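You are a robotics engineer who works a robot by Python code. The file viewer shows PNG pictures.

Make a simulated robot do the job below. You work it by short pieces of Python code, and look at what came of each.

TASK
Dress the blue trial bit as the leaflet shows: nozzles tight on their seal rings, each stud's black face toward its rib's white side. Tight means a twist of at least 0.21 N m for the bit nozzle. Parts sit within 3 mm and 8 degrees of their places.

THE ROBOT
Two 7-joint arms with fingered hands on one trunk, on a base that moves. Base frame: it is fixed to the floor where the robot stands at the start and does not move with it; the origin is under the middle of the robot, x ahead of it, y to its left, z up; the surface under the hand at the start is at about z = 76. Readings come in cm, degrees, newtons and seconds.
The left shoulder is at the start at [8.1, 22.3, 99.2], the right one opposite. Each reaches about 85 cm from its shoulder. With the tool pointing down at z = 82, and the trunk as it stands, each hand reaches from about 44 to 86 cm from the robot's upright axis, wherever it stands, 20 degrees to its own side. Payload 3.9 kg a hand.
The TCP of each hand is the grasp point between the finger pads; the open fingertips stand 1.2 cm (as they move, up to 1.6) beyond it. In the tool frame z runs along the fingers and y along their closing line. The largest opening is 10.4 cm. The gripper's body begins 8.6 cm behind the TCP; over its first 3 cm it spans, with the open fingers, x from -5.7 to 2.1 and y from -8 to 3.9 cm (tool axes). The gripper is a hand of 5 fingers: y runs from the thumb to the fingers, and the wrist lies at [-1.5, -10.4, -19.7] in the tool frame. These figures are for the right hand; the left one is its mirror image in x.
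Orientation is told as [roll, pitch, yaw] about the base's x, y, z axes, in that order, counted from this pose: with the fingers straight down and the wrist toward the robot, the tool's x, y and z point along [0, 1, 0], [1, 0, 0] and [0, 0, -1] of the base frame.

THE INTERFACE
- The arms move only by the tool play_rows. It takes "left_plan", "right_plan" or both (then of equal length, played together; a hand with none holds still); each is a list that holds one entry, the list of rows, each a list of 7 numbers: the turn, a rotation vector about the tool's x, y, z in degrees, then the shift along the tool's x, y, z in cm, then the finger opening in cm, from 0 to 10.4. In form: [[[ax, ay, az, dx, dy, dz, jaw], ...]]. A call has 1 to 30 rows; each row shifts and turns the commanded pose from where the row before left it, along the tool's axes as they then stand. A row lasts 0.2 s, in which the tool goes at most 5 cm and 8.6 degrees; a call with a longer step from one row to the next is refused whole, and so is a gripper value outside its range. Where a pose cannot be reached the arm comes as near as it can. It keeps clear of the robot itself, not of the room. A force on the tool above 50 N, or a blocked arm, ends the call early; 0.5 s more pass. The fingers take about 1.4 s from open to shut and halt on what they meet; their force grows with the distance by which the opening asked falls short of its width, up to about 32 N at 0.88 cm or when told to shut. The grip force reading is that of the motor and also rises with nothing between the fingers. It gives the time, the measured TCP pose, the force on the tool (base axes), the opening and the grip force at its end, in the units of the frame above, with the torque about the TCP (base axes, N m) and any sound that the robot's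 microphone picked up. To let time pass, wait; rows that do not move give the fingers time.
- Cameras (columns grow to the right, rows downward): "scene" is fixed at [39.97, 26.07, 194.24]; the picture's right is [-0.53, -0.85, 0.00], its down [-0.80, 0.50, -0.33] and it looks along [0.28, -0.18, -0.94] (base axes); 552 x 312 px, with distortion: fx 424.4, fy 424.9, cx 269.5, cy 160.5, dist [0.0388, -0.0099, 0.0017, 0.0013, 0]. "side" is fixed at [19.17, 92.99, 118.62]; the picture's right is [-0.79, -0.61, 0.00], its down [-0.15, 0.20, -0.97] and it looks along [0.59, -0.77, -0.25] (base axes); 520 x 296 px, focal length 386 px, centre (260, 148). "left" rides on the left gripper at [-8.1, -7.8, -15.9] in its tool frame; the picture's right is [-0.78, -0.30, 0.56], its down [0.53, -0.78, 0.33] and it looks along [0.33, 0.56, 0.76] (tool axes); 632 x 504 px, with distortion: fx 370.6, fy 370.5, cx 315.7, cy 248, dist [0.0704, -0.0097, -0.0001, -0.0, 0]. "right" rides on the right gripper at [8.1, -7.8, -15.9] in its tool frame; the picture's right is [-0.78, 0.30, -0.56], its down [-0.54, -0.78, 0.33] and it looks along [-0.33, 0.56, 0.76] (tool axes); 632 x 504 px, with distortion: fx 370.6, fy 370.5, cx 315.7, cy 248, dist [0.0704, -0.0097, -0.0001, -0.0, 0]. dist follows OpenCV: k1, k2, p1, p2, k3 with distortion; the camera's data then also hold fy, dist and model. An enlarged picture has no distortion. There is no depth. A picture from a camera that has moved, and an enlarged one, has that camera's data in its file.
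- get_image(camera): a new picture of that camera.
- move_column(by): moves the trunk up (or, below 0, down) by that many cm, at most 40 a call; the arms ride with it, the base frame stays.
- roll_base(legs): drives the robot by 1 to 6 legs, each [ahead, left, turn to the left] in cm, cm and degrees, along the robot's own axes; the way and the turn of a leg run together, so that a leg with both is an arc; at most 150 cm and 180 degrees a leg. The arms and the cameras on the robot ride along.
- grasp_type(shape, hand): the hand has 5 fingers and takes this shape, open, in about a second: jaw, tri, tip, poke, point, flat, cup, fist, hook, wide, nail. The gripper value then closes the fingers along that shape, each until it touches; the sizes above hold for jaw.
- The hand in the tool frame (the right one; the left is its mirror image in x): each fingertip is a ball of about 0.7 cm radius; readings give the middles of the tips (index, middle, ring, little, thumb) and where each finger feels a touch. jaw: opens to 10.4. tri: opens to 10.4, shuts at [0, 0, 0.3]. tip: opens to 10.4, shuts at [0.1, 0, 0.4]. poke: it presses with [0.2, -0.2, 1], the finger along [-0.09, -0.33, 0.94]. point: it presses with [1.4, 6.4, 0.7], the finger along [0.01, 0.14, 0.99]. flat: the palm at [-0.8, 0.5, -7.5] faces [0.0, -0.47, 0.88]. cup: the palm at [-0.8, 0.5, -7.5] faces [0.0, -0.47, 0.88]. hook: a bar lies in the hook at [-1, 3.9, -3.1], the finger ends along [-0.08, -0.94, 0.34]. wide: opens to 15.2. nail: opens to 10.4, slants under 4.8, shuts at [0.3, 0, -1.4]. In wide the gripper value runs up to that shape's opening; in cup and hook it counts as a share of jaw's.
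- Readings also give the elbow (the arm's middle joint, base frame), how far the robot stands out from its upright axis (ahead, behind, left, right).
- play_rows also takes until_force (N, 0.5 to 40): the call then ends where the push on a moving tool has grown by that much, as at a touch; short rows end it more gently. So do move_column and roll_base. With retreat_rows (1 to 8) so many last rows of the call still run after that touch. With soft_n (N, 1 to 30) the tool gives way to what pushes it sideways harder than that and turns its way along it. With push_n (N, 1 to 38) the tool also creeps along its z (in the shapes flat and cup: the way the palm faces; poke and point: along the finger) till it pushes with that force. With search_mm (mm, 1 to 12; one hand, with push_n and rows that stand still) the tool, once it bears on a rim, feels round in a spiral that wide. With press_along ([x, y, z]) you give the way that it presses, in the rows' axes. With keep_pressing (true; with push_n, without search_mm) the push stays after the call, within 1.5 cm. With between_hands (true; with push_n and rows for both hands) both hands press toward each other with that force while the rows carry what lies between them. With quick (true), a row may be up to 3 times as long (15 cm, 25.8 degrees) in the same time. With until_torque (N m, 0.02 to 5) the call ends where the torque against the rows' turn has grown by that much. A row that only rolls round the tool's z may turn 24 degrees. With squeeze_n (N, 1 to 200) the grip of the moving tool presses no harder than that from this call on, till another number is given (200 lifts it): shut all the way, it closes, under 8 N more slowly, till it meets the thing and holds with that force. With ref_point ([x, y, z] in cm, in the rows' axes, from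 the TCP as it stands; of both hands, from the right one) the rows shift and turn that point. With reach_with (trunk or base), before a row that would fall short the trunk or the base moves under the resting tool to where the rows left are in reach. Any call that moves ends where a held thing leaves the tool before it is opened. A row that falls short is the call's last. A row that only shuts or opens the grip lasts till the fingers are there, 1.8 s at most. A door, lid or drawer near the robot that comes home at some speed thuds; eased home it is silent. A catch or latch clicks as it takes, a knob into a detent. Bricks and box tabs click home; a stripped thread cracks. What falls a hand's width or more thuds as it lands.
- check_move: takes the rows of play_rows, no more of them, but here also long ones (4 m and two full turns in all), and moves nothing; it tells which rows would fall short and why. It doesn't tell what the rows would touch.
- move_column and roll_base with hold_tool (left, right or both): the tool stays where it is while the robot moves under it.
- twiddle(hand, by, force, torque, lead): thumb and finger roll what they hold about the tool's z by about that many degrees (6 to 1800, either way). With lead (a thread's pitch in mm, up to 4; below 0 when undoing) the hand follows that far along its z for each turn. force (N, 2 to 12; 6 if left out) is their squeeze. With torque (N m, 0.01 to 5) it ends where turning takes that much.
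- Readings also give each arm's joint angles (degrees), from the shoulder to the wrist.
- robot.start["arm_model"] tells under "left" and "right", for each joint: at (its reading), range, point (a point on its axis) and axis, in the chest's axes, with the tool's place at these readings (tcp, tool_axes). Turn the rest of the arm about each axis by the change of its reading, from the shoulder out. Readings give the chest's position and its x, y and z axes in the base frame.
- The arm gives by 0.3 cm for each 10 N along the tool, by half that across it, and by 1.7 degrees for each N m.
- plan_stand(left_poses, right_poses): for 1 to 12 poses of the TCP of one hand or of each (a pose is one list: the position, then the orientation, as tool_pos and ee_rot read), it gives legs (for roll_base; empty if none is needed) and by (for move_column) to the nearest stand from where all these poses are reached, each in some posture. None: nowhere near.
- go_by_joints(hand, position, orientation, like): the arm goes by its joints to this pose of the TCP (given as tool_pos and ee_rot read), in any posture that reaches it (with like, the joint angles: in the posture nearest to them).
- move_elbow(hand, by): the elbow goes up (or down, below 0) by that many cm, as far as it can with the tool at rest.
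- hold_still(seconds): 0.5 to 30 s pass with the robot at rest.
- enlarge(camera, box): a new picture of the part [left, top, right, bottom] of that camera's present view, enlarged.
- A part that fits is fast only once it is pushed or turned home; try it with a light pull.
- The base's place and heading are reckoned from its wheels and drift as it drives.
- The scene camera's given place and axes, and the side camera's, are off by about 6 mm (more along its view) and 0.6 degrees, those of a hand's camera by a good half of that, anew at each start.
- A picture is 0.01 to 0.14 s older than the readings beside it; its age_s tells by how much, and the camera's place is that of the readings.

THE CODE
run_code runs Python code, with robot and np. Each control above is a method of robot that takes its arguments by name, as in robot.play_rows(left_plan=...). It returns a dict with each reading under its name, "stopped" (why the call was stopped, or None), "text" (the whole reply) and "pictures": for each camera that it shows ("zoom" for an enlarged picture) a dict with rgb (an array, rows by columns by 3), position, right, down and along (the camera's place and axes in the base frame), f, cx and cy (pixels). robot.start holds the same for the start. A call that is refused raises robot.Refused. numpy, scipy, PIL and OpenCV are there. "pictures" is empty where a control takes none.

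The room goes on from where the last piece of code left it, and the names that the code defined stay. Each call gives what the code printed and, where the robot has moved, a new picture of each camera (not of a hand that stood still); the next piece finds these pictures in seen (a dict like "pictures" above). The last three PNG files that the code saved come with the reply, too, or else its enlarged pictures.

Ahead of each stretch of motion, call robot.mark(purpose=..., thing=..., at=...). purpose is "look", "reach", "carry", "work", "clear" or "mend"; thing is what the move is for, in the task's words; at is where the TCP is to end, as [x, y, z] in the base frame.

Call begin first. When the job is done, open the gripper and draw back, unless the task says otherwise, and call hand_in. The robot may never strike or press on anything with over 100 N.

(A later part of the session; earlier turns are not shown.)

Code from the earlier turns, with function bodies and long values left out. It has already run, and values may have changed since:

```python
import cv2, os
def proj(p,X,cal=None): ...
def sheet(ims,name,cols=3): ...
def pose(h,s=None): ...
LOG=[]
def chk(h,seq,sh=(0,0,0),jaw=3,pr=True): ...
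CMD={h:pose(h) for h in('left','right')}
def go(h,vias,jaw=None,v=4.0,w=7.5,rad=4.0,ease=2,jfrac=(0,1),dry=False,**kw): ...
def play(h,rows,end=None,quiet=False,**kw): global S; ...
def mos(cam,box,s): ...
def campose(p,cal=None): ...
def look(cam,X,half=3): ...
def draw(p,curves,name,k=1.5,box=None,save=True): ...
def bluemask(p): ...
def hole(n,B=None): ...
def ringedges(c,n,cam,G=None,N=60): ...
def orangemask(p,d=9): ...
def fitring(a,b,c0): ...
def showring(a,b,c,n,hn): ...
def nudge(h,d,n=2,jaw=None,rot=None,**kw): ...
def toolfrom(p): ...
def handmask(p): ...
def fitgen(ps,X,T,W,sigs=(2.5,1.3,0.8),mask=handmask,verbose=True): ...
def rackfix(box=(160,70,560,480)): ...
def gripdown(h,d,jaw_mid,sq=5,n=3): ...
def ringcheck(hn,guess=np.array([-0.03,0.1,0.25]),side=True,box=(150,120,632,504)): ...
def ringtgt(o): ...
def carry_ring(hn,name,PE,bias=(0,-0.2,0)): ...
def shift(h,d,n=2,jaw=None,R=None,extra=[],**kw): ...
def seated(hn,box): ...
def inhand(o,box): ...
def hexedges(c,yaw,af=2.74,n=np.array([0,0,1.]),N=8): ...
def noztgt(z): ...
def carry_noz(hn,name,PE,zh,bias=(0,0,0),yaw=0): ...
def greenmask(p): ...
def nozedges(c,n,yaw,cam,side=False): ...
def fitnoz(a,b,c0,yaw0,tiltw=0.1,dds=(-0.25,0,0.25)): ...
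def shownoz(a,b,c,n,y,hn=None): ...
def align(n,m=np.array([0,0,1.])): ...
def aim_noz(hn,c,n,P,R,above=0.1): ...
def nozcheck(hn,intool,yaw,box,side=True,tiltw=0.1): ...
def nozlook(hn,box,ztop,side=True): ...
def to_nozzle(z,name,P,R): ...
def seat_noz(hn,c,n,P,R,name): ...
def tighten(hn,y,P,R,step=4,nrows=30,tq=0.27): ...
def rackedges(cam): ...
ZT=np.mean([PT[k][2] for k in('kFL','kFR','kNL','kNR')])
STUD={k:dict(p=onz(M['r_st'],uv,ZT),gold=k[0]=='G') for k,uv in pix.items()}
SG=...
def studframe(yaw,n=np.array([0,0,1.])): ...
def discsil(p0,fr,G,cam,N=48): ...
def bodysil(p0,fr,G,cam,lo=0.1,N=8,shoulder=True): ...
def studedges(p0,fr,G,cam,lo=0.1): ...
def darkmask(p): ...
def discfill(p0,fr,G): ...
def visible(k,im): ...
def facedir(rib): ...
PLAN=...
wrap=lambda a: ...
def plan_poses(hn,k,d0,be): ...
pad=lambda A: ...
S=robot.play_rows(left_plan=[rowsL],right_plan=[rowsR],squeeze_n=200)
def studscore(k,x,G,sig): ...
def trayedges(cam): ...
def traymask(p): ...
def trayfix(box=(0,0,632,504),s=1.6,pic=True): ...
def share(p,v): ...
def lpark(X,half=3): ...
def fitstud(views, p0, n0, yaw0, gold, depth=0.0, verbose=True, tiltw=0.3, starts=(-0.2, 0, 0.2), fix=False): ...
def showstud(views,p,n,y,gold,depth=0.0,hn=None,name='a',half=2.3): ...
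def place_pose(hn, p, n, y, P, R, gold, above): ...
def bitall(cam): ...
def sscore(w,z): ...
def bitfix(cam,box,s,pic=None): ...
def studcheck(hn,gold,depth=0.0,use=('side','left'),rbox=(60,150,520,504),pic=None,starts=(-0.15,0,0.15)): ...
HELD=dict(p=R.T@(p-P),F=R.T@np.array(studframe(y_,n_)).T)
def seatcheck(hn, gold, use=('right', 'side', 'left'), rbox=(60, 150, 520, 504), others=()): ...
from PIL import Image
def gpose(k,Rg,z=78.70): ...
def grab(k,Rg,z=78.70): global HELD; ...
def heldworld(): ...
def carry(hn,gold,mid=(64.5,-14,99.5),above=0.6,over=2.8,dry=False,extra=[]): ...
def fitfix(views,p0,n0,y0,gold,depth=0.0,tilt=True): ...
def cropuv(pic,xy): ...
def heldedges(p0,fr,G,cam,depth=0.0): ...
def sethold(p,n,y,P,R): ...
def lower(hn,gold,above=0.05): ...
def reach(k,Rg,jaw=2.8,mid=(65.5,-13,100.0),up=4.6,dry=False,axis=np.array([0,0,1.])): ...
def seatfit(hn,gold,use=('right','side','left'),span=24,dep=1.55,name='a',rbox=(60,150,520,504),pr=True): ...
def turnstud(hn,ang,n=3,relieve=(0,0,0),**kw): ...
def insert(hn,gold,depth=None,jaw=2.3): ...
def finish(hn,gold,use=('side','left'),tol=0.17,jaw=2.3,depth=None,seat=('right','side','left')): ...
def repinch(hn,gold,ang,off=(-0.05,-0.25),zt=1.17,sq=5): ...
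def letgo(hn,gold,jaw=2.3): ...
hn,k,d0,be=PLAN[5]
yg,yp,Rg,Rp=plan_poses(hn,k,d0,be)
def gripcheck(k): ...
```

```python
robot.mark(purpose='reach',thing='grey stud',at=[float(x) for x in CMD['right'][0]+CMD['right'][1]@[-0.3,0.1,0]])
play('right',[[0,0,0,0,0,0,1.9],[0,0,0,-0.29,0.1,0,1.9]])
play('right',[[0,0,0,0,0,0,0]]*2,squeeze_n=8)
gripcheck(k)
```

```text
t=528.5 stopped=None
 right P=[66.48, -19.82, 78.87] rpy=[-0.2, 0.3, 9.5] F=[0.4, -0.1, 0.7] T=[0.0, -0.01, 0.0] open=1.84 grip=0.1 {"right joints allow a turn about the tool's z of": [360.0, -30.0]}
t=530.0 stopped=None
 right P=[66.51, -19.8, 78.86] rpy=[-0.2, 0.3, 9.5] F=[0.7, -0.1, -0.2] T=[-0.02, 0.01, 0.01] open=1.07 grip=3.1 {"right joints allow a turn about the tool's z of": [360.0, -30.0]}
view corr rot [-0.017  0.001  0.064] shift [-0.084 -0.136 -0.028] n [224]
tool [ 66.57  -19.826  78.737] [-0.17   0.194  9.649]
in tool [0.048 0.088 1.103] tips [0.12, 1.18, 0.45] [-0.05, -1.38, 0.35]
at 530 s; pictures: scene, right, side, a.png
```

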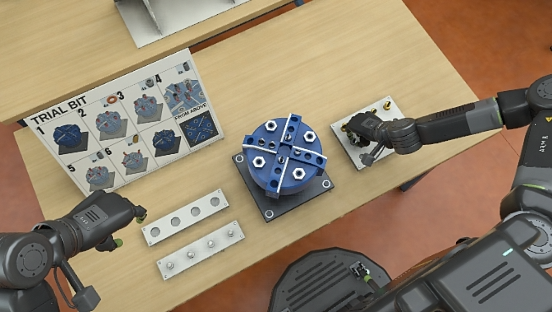

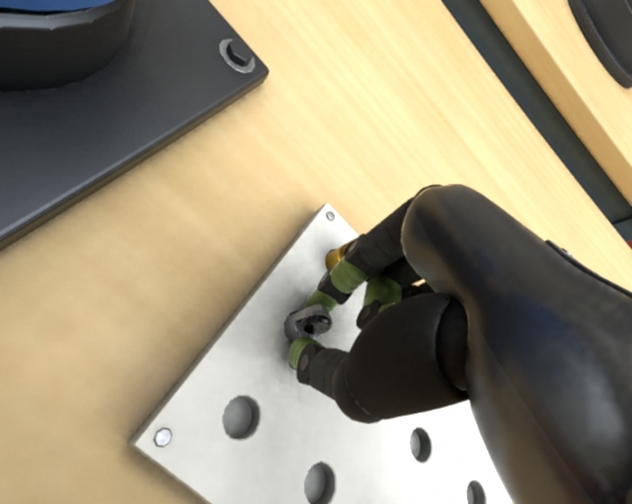

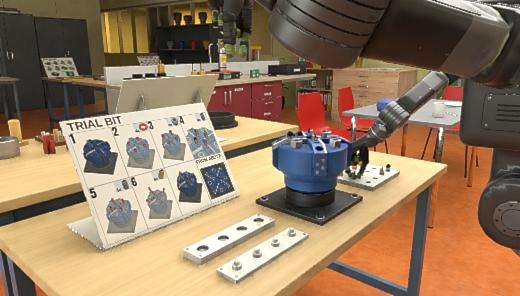

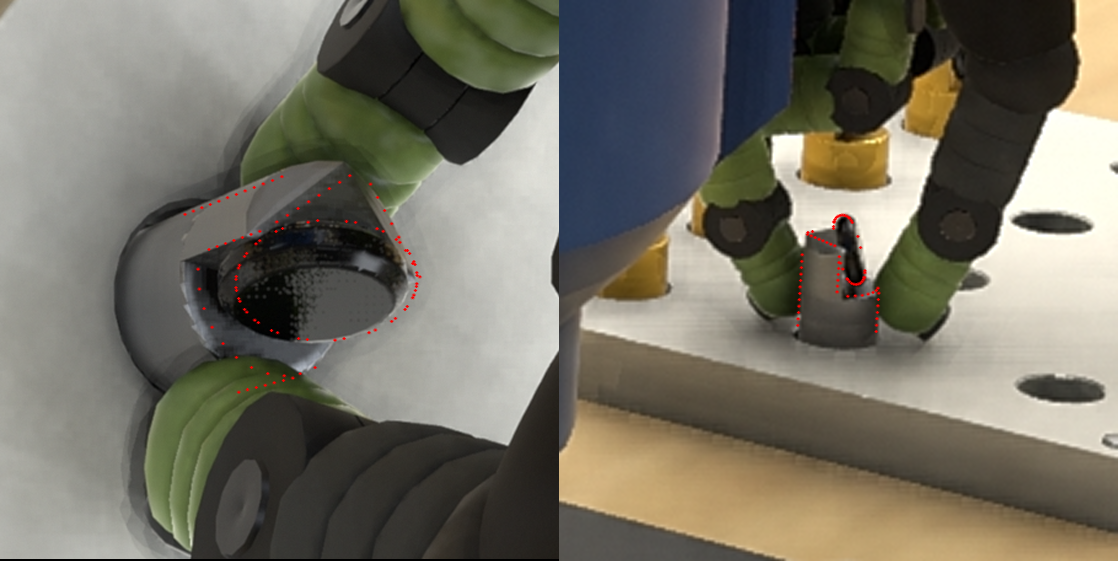

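```python
play('right',[[0,0,0,0,0,0,0]]*3,squeeze_n=8); print(S['text'][:300])
gripcheck(k)
```

```text
t=530.8 stopped=None
 right P=[66.51, -19.81, 78.89] rpy=[-0.2, 0.3, 9.5] F=[0.7, -0.7, 0.5] T=[0.0, 0.0, 0.0] open=0.91 grip=3.3 {"right joints allow a turn about the tool's z of": [360.0, -30.0]}
clock: 530.8
left_tool_pos: [64.5, 40.1, 117.92]
left_ee_rot: [0.0, 0.2, -70.9]
left_force: [0.7, 0.4, -0.3]
left_mean force: [-0.28, 0.22, 0.0]
left_ft_torque: [-0.02, 0.0, 0.01]
left_opening: 3.74
left_grip_force: 0.1
left_shape: tip
left_fingertips: [[0.01, 2.75, 0.37], [0.85, -0.41, -4.7], [2.57
view corr rot [-0.003 -0.077  0.039] shift [-0.08  -0.133 -0.02 ] n [219]
tool [ 66.587 -19.831  78.766] [-0.162  0.104  9.622]
in tool [0.056 0.071 1.133] tips [0.12, 1.26, 0.47] [-0.05, -1.38, 0.35]
at 531 s; pictures: scene, side, a.png
```

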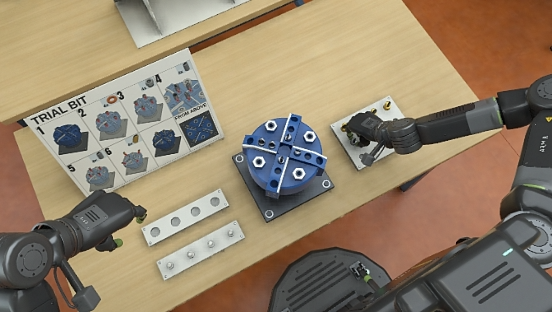

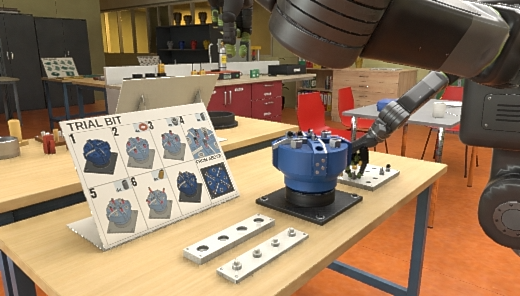

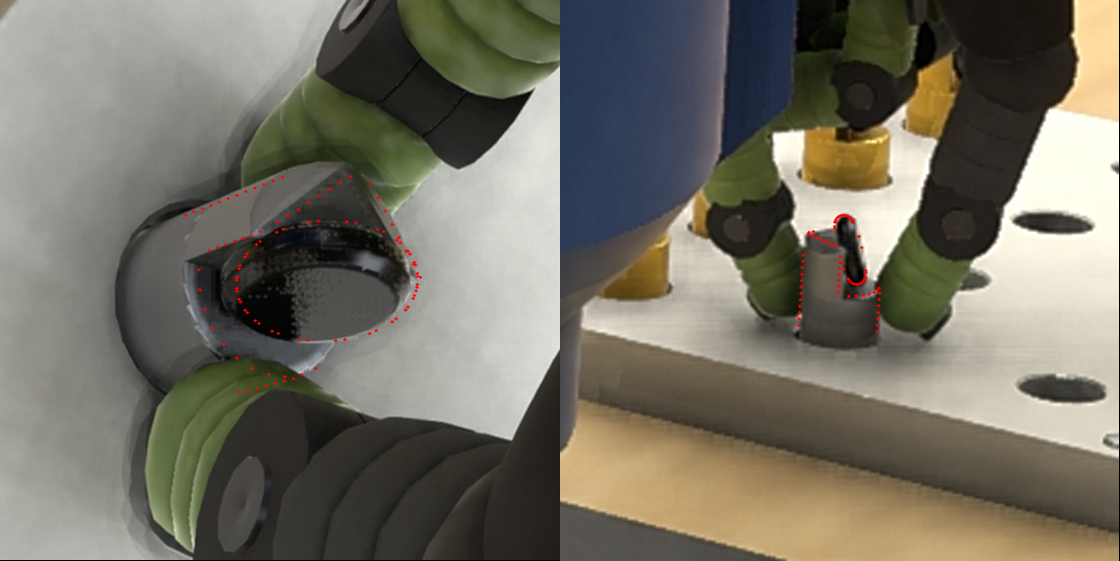

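```python
HELD['p'][:2]=[0.08,0.0]
carry(hn,False,mid=(64,-12,100),over=3.0,dry=True)
carry(hn,False,mid=(64,-12,100),over=3.0)
p,n,y,P,R=studcheck(hn,False,starts=(-0.1,0.1))
```

```text
16 rows; every row is in reach
t=533.4 stopped=stopped in row 12 (right hand): the held thing left the tool; the commanded pose is now the measured one
 right P=[64.24, -6.54, 100.34] rpy=[-0.5, 0.1, 24.9] F=[0.7, -0.7, 0.2] T=[-0.01, -0.03, 0.03] open=0.02 grip=1.0 {"right joints allow a turn about the tool's z of": [320.0, -30.0], 'heard': 'thud', 'stopped in row 12 (right hand)': 'the held thing left the tool; the commanded pose is now the measured one'}
  err [ -1.898 -13.448   2.808] [-0.296 -0.163 -6.586]
view corr rot [ 0.089 -0.066  0.122] shift [-0.096 -0.077 -0.004] n [669]
view corr rot [-0.082 -0.047  0.008] shift [-0.019  0.091  0.003] n [909]
   [64.483 -7.017 99.329] [-0.17   0.363  0.916] -131.0 -463.6
   [ 65.301  -5.679 100.248] [0.148 0.124 0.981] -113.4 -315.4
tool [ 64.196  -6.595 100.235] [-0.499 -0.095 24.982] | tip lateral [ -1.477 -14.28    0.   ] height 3.6 tilt [-20.809  -9.747   0.   ] yaw err 5.5 | in tool [-0.497  0.081  0.91 ] [ 0.393  0.001 -0.92 ]
at 536 s; pictures: scene, right, side, a.png
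```

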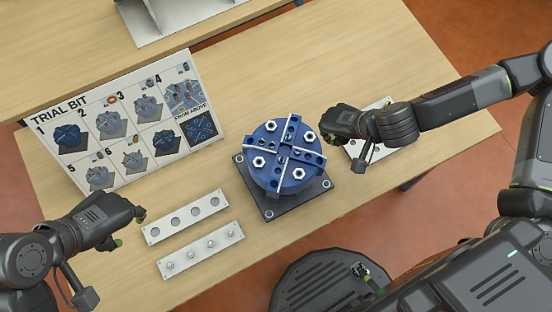

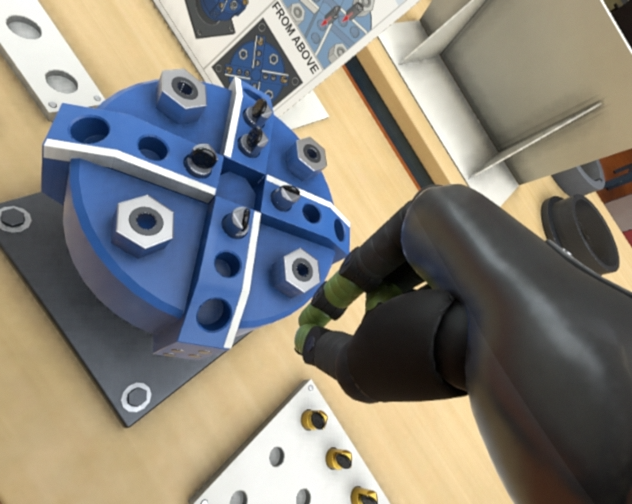

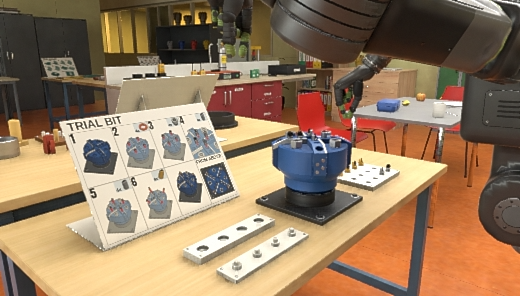

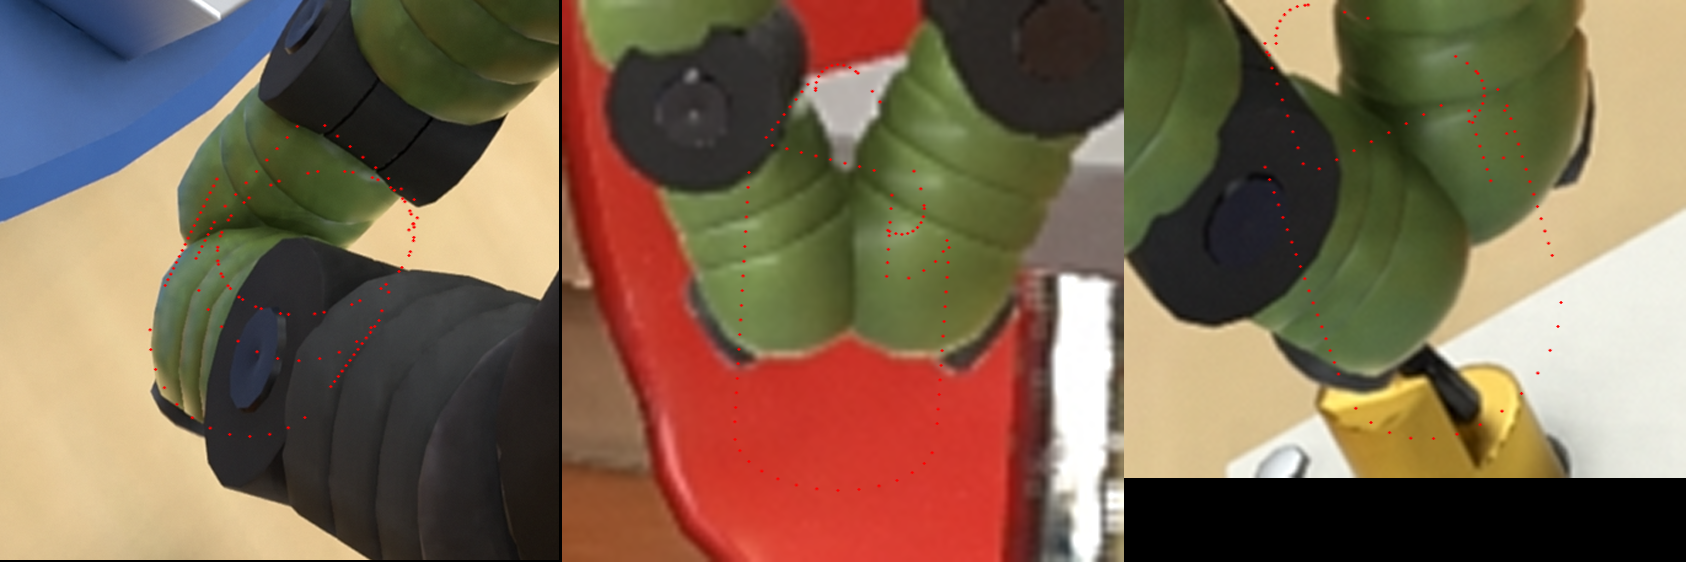

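```python
a=mos('scene',(200,40,552,312),3.5); Image.fromarray(a['rgb']).save('a.png')
b=mos('side',(200,120,520,296),4); Image.fromarray(b['rgb']).save('b.png')
c=mos('left',(250,0,632,330),3); Image.fromarray(c['rgb']).save('c.png')
```

```text
at 536 s; pictures: a.png, b.png, c.png
```

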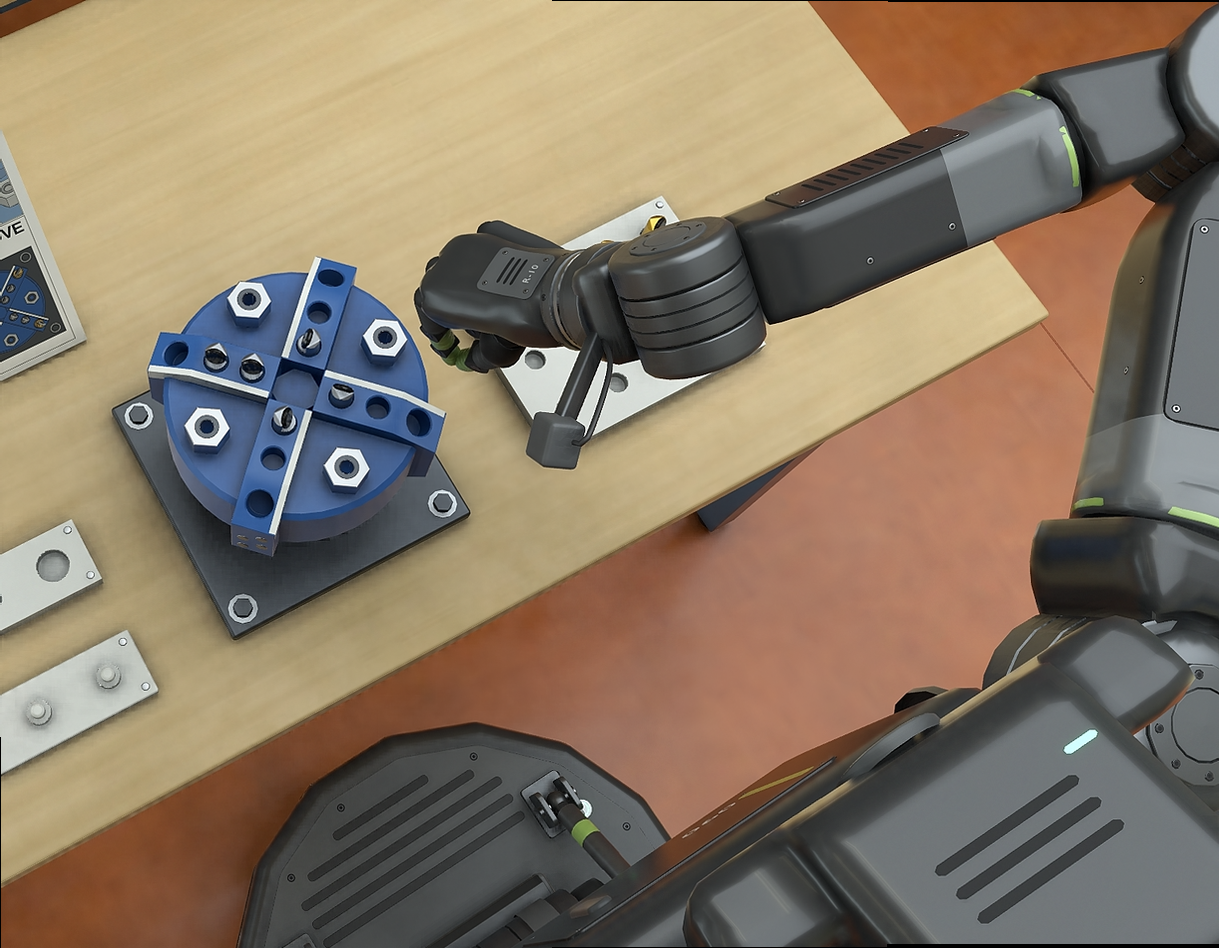

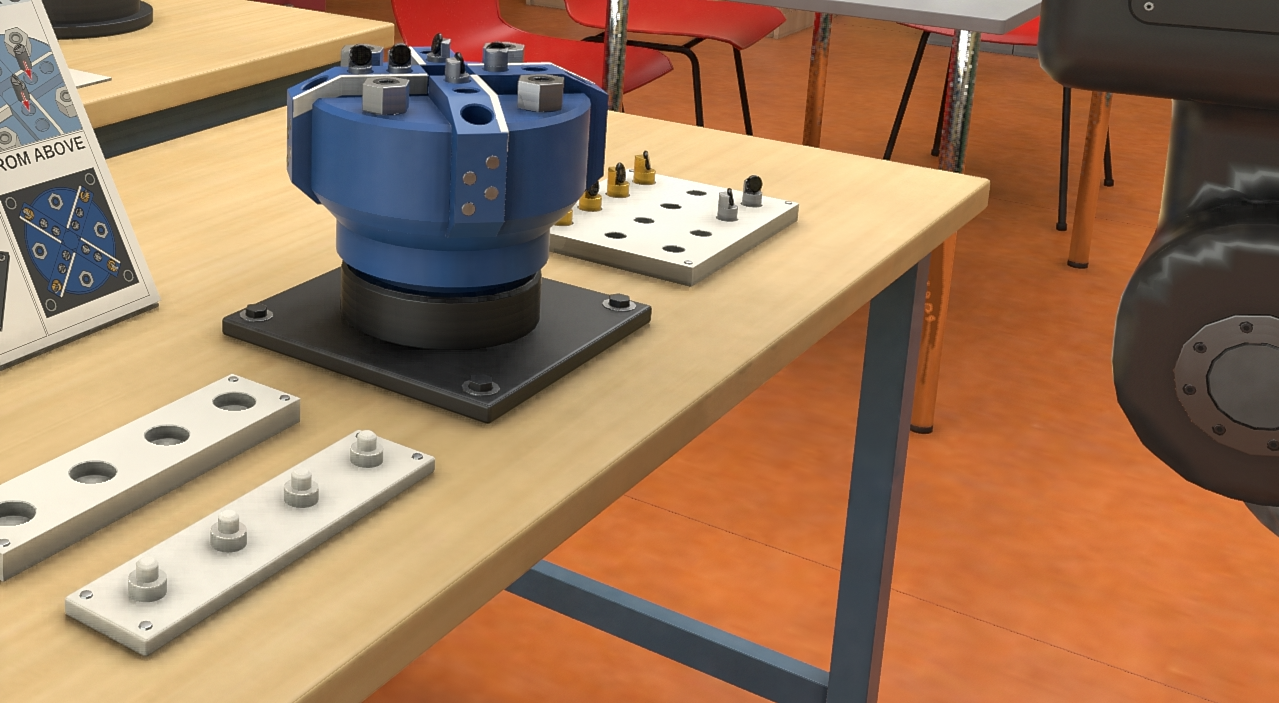

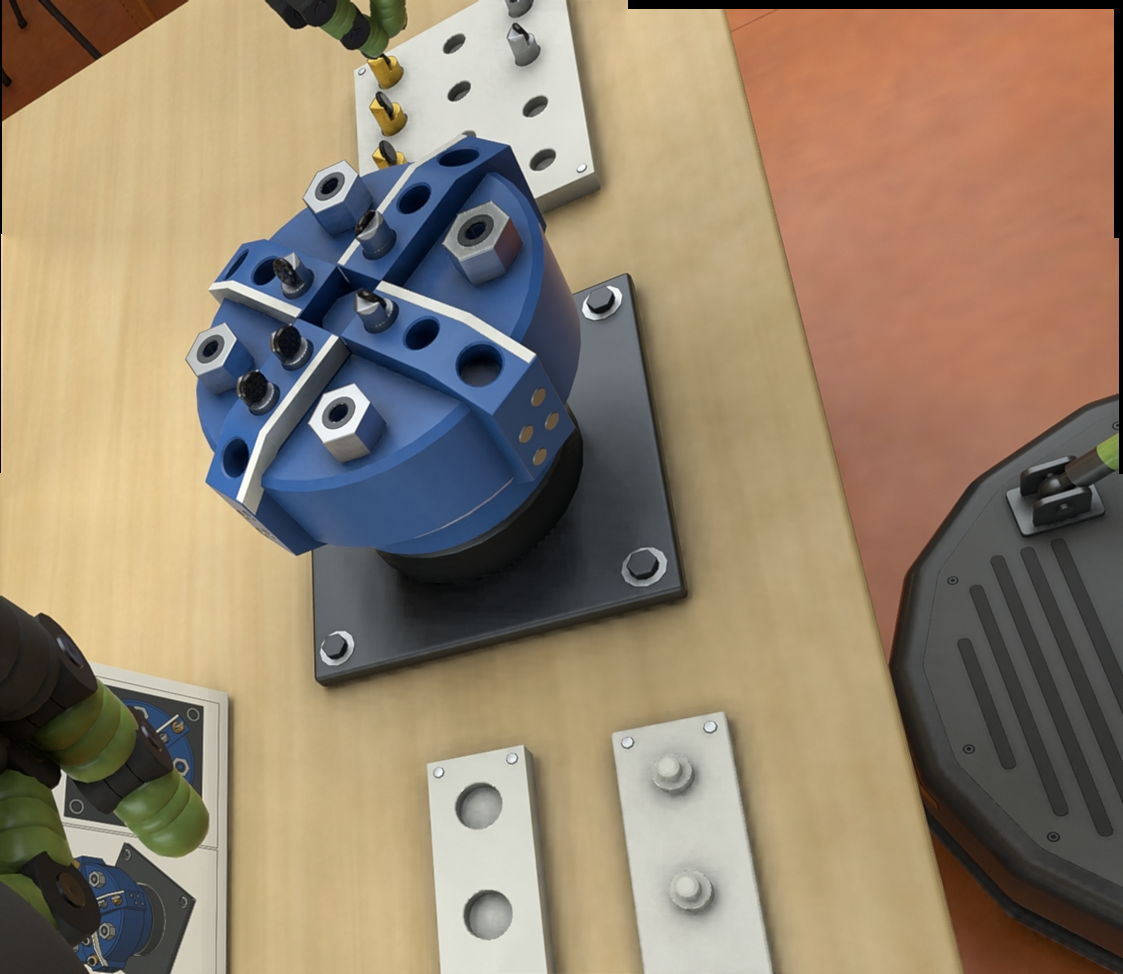

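```python
a=mos('right',(0,0,632,504),2.2); Image.fromarray(a['rgb']).save('a.png')
b=mos('scene',(0,0,552,312),3); Image.fromarray(b['rgb']).save('b.png')
c=mos('left',(0,0,632,504),2); Image.fromarray(c['rgb']).save('c.png')
print(LOG[-1][3]['text'][-500:])
```

```text
6.6, 131.5, -118.7, 61.8, -114.0]
right_elbow: [47.88, -41.04, 125.18]
right joints allow a turn about the tool's z of: [320.0, -30.0]
trunk travel left (down, up): [-30.8, 8.3]
robot x, y, heading: [24.34, 5.12, 0.1]
stands out: [46.6, 36.3, 59.3, 53.3]
chest position: [22.12, 4.98, 119.39]
chest axes: [[0.9996, 0.0024, -0.0264], [-0.0024, 1.0, 0.0008], [0.0264, -0.0007, 0.9997]]
heard: thud
stopped in row 12 (right hand): the held thing left the tool; the commanded pose is now the measured one
at 536 s; pictures: a.png, b.png, c.png
```

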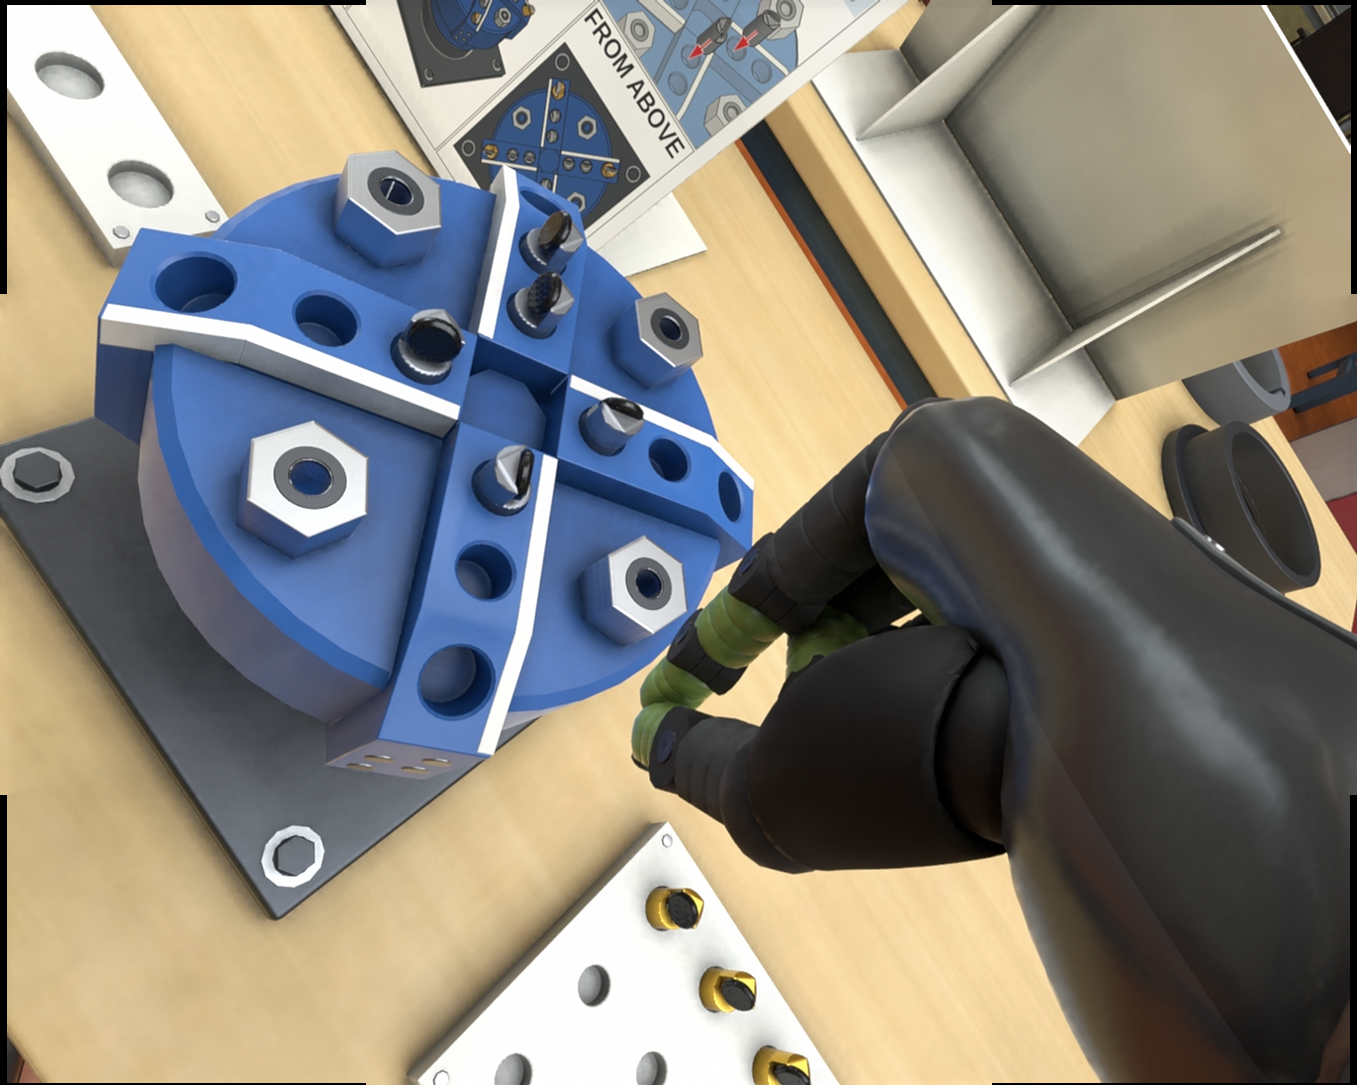

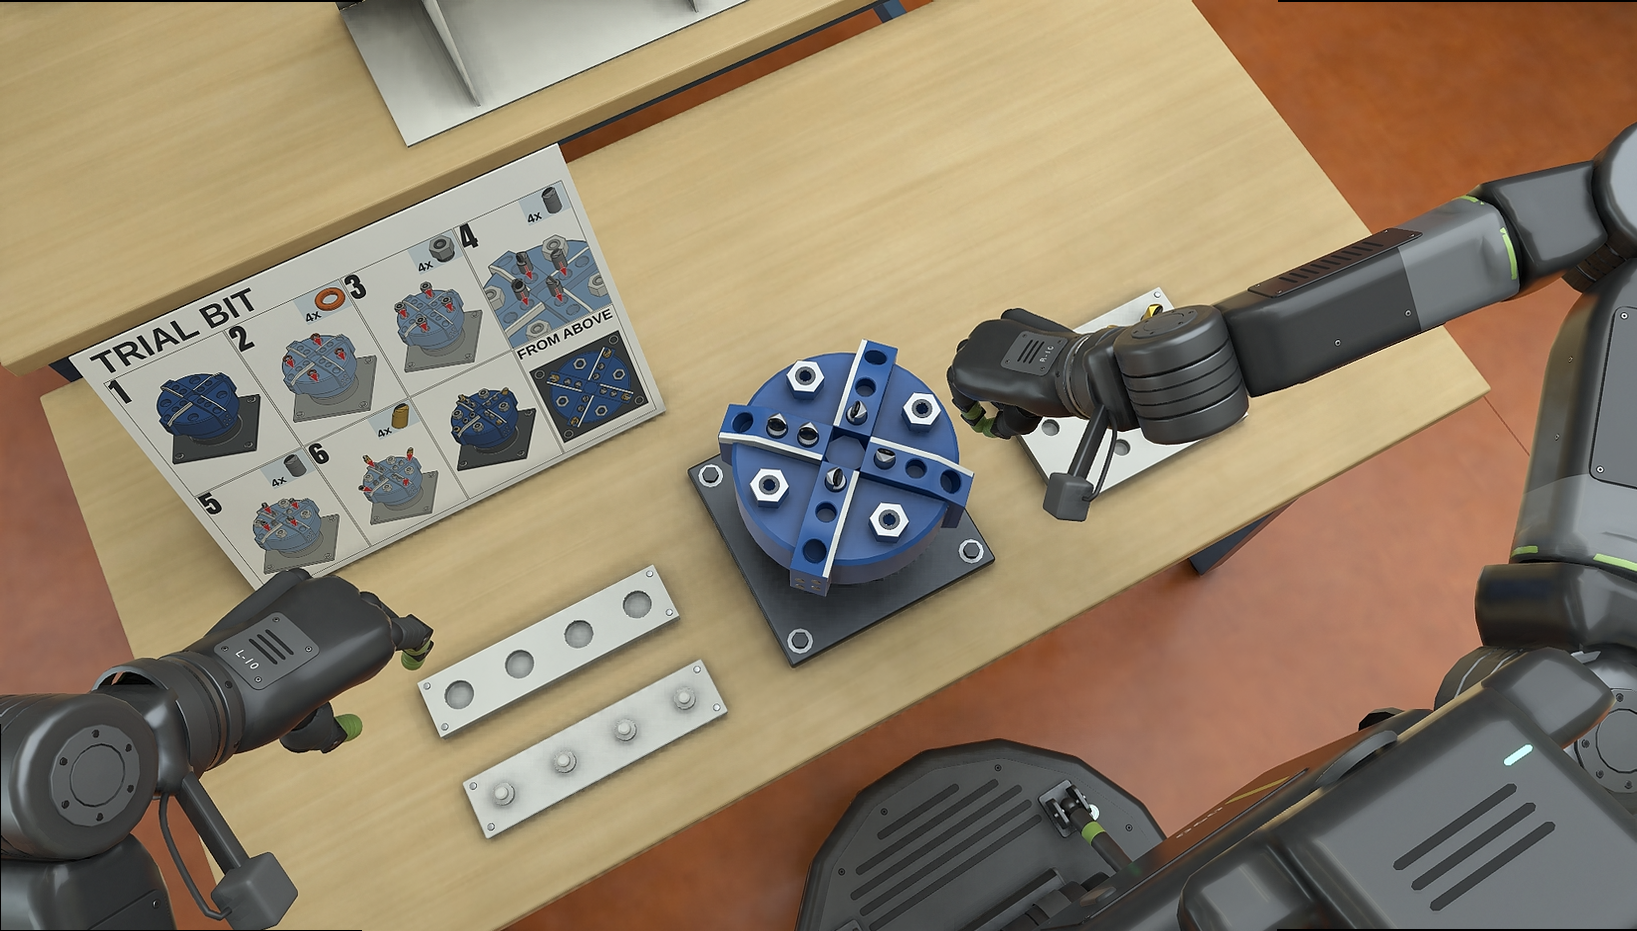

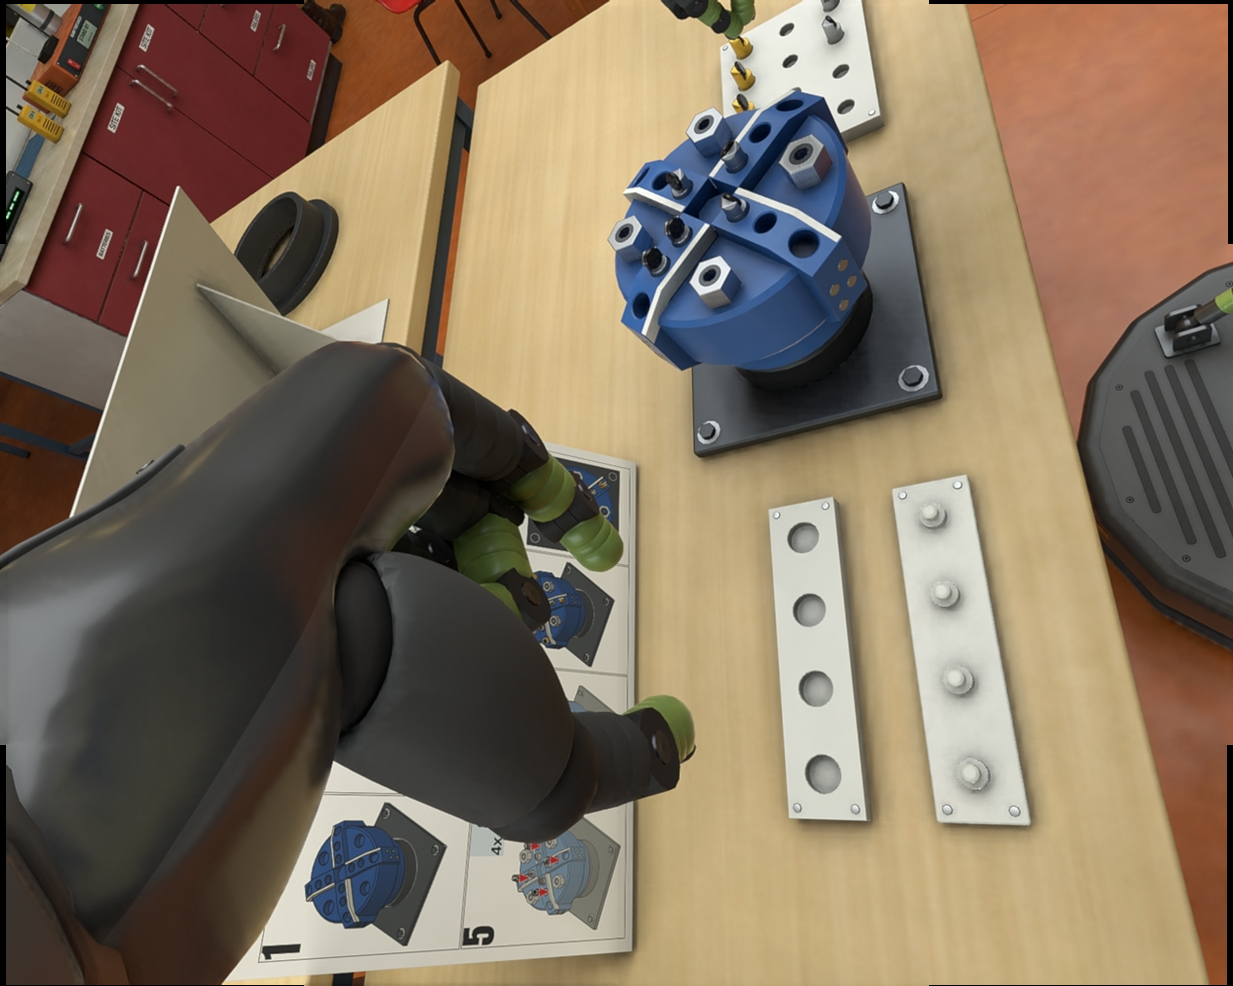

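```python
print(S['clock'],list(S['pictures'].keys()))
for nm,c in zip('abc',[c for c in S['pictures'] if c!='left']):
    im=S['pictures'][c]['rgb']; Image.fromarray(im).resize((int(im.shape[1]*2.5),int(im.shape[0]*2.5)),Image.BICUBIC).save(nm+'.png')
```

```text
533.4 []
at 536 s; pictures: none, as the robot has not moved
```

```python
V={'scene':b,'right':a,'left':c if isinstance(c,dict) else mos('left',(0,0,632,504),2),'side':mos('side',(0,0,520,296),3)}
xs=np.arange(110,45,-0.1); ys=np.arange(25,-60,-0.1); Xg=np.stack(np.meshgrid(xs,ys,indexing='ij'),-1); Xg=np.concatenate([Xg,np.full(Xg.shape[:2]+(1,),77.0)],-1)
ims=[]
for nm,pic in V.items():
    uv=proj(pic,Xg.reshape(-1,3)).reshape(len(xs),len(ys),2).astype(np.float32)
    im=cv2.remap(pic['rgb'],uv[...,0],uv[...,1],cv2.INTER_LINEAR).copy()
    for x in range(50,110,10): cv2.line(im,(0,int((110-x)*10)),(15,int((110-x)*10)),(255,0,0),1); cv2.putText(im,str(x),(16,int((110-x)*10)),0,0.4,(255,0,0))
    for y in range(-50,25,10): cv2.putText(im,str(y),(int((25-y)*10),12),0,0.4,(255,0,0))
    ims.append(im)
Image.fromarray(np.vstack([np.hstack(ims[:2]),np.hstack(ims[2:])])).save('a.png'); Image.fromarray(V['side']['rgb']).save('b.png')
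```

```text
at 536 s; pictures: a.png, b.png
```

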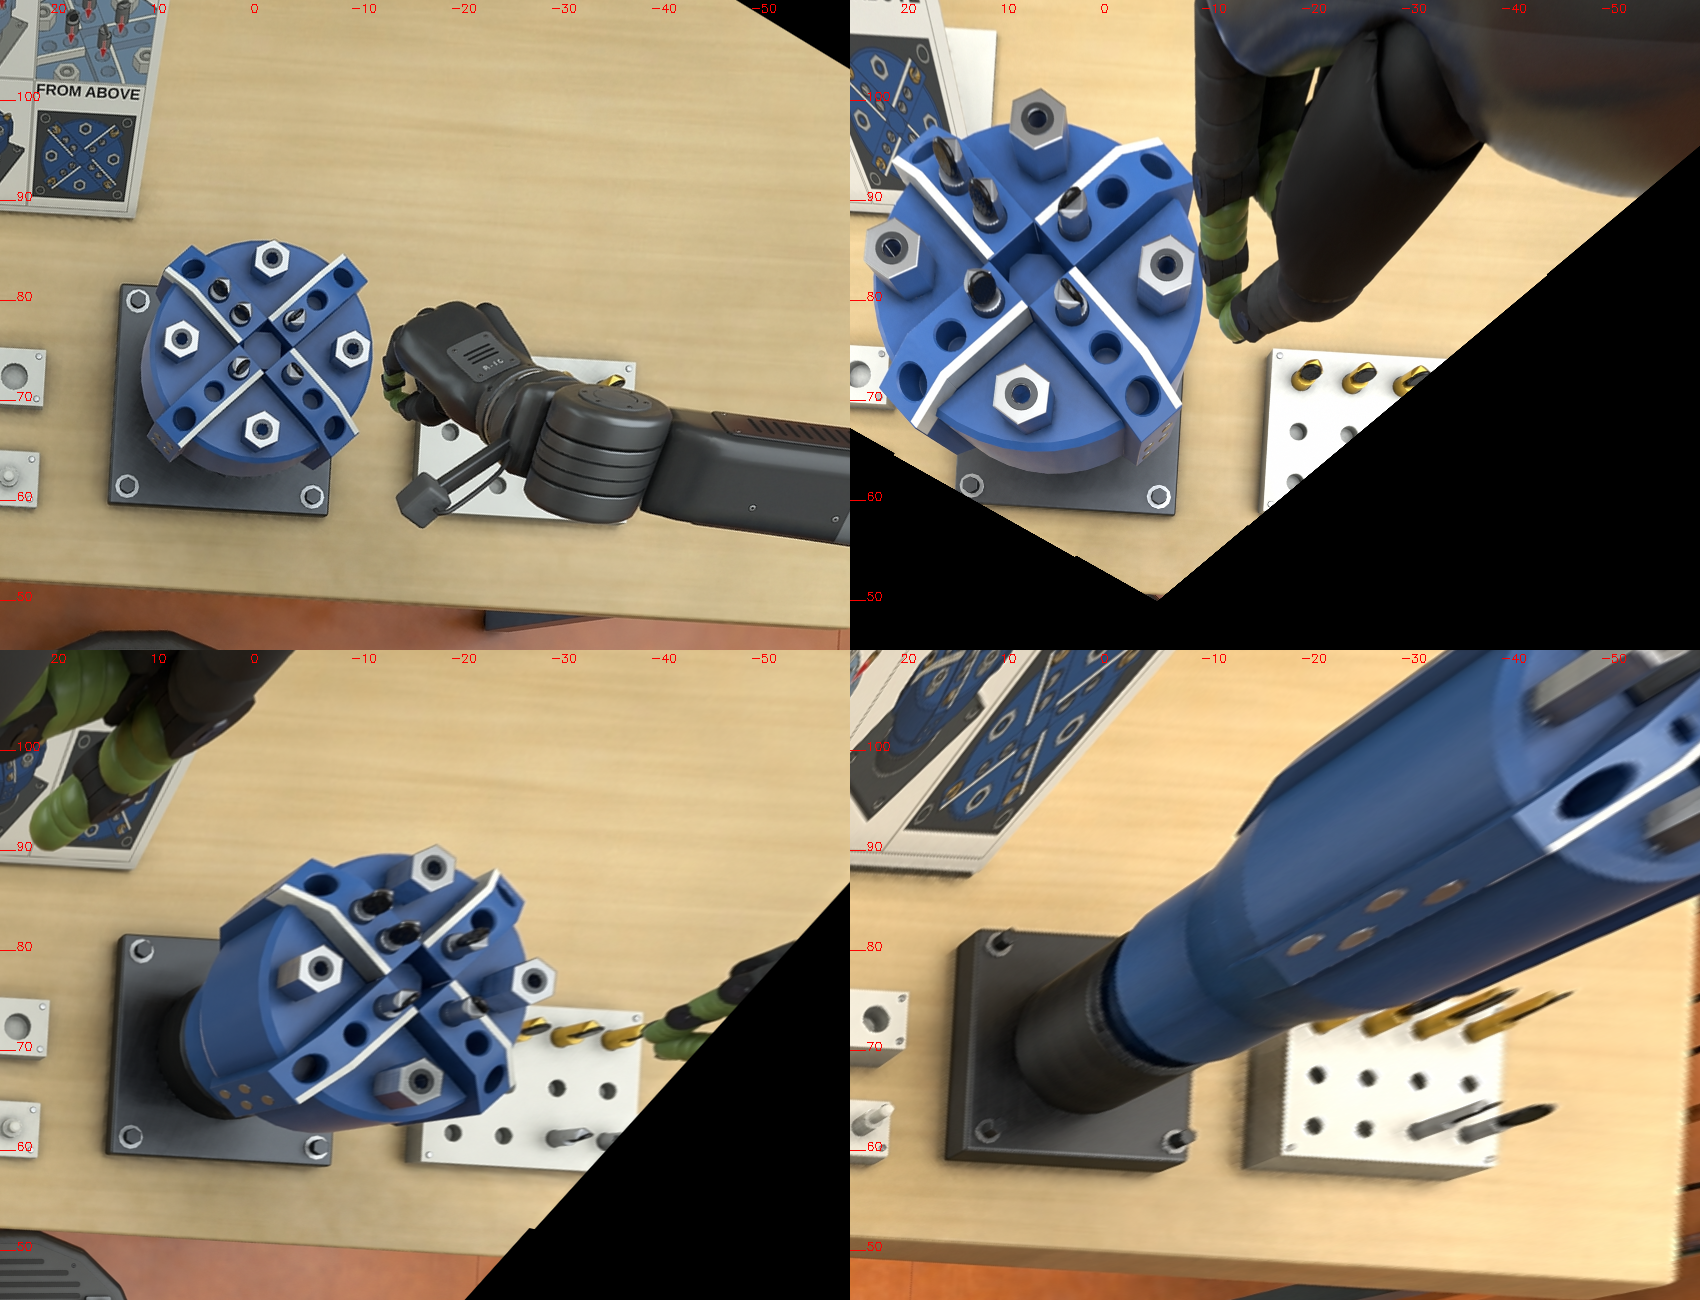

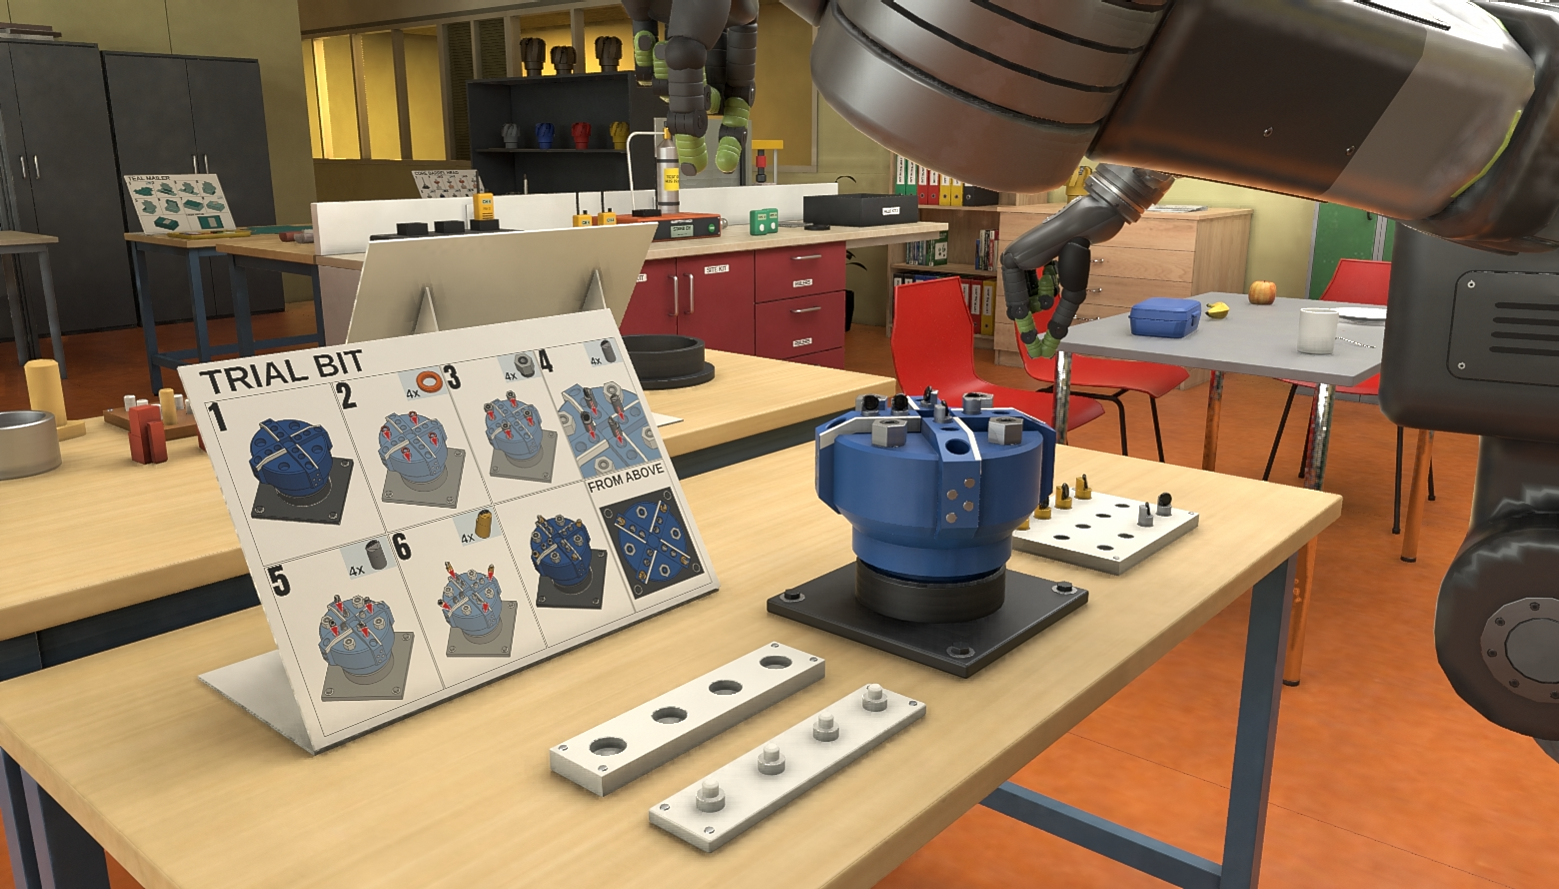

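```python
CMD['right']=pose('right'); STUD['M0']['held']=False
vias=[((72,-20,99),25),((79,-25,89),25)]
go('right',vias,jaw=3.0,rad=6,dry=True)
robot.mark(purpose='look',thing='dropped grey stud',at=[79,-25,89])
go('right',vias,jaw=3.0,rad=6,squeeze_n=200)
a=mos('right',(0,0,632,504),2.2); Image.fromarray(a['rgb']).save('a.png')
```

```text
10 rows; every row is in reach
t=538.3 stopped=None
 right P=[79.24, -24.87, 89.1] rpy=[-0.2, -0.1, 25.0] F=[-0.1, -0.6, 0.6] T=[0.01, -0.02, 0.03] open=2.91 grip=0.0 {"right joints allow a turn about the tool's z of": [180.0, 0.0]}
  err [0.24 0.13 0.1 ] [-0.139 -0.175 -0.   ]
at 538 s; pictures: scene, right, side, a.png
```

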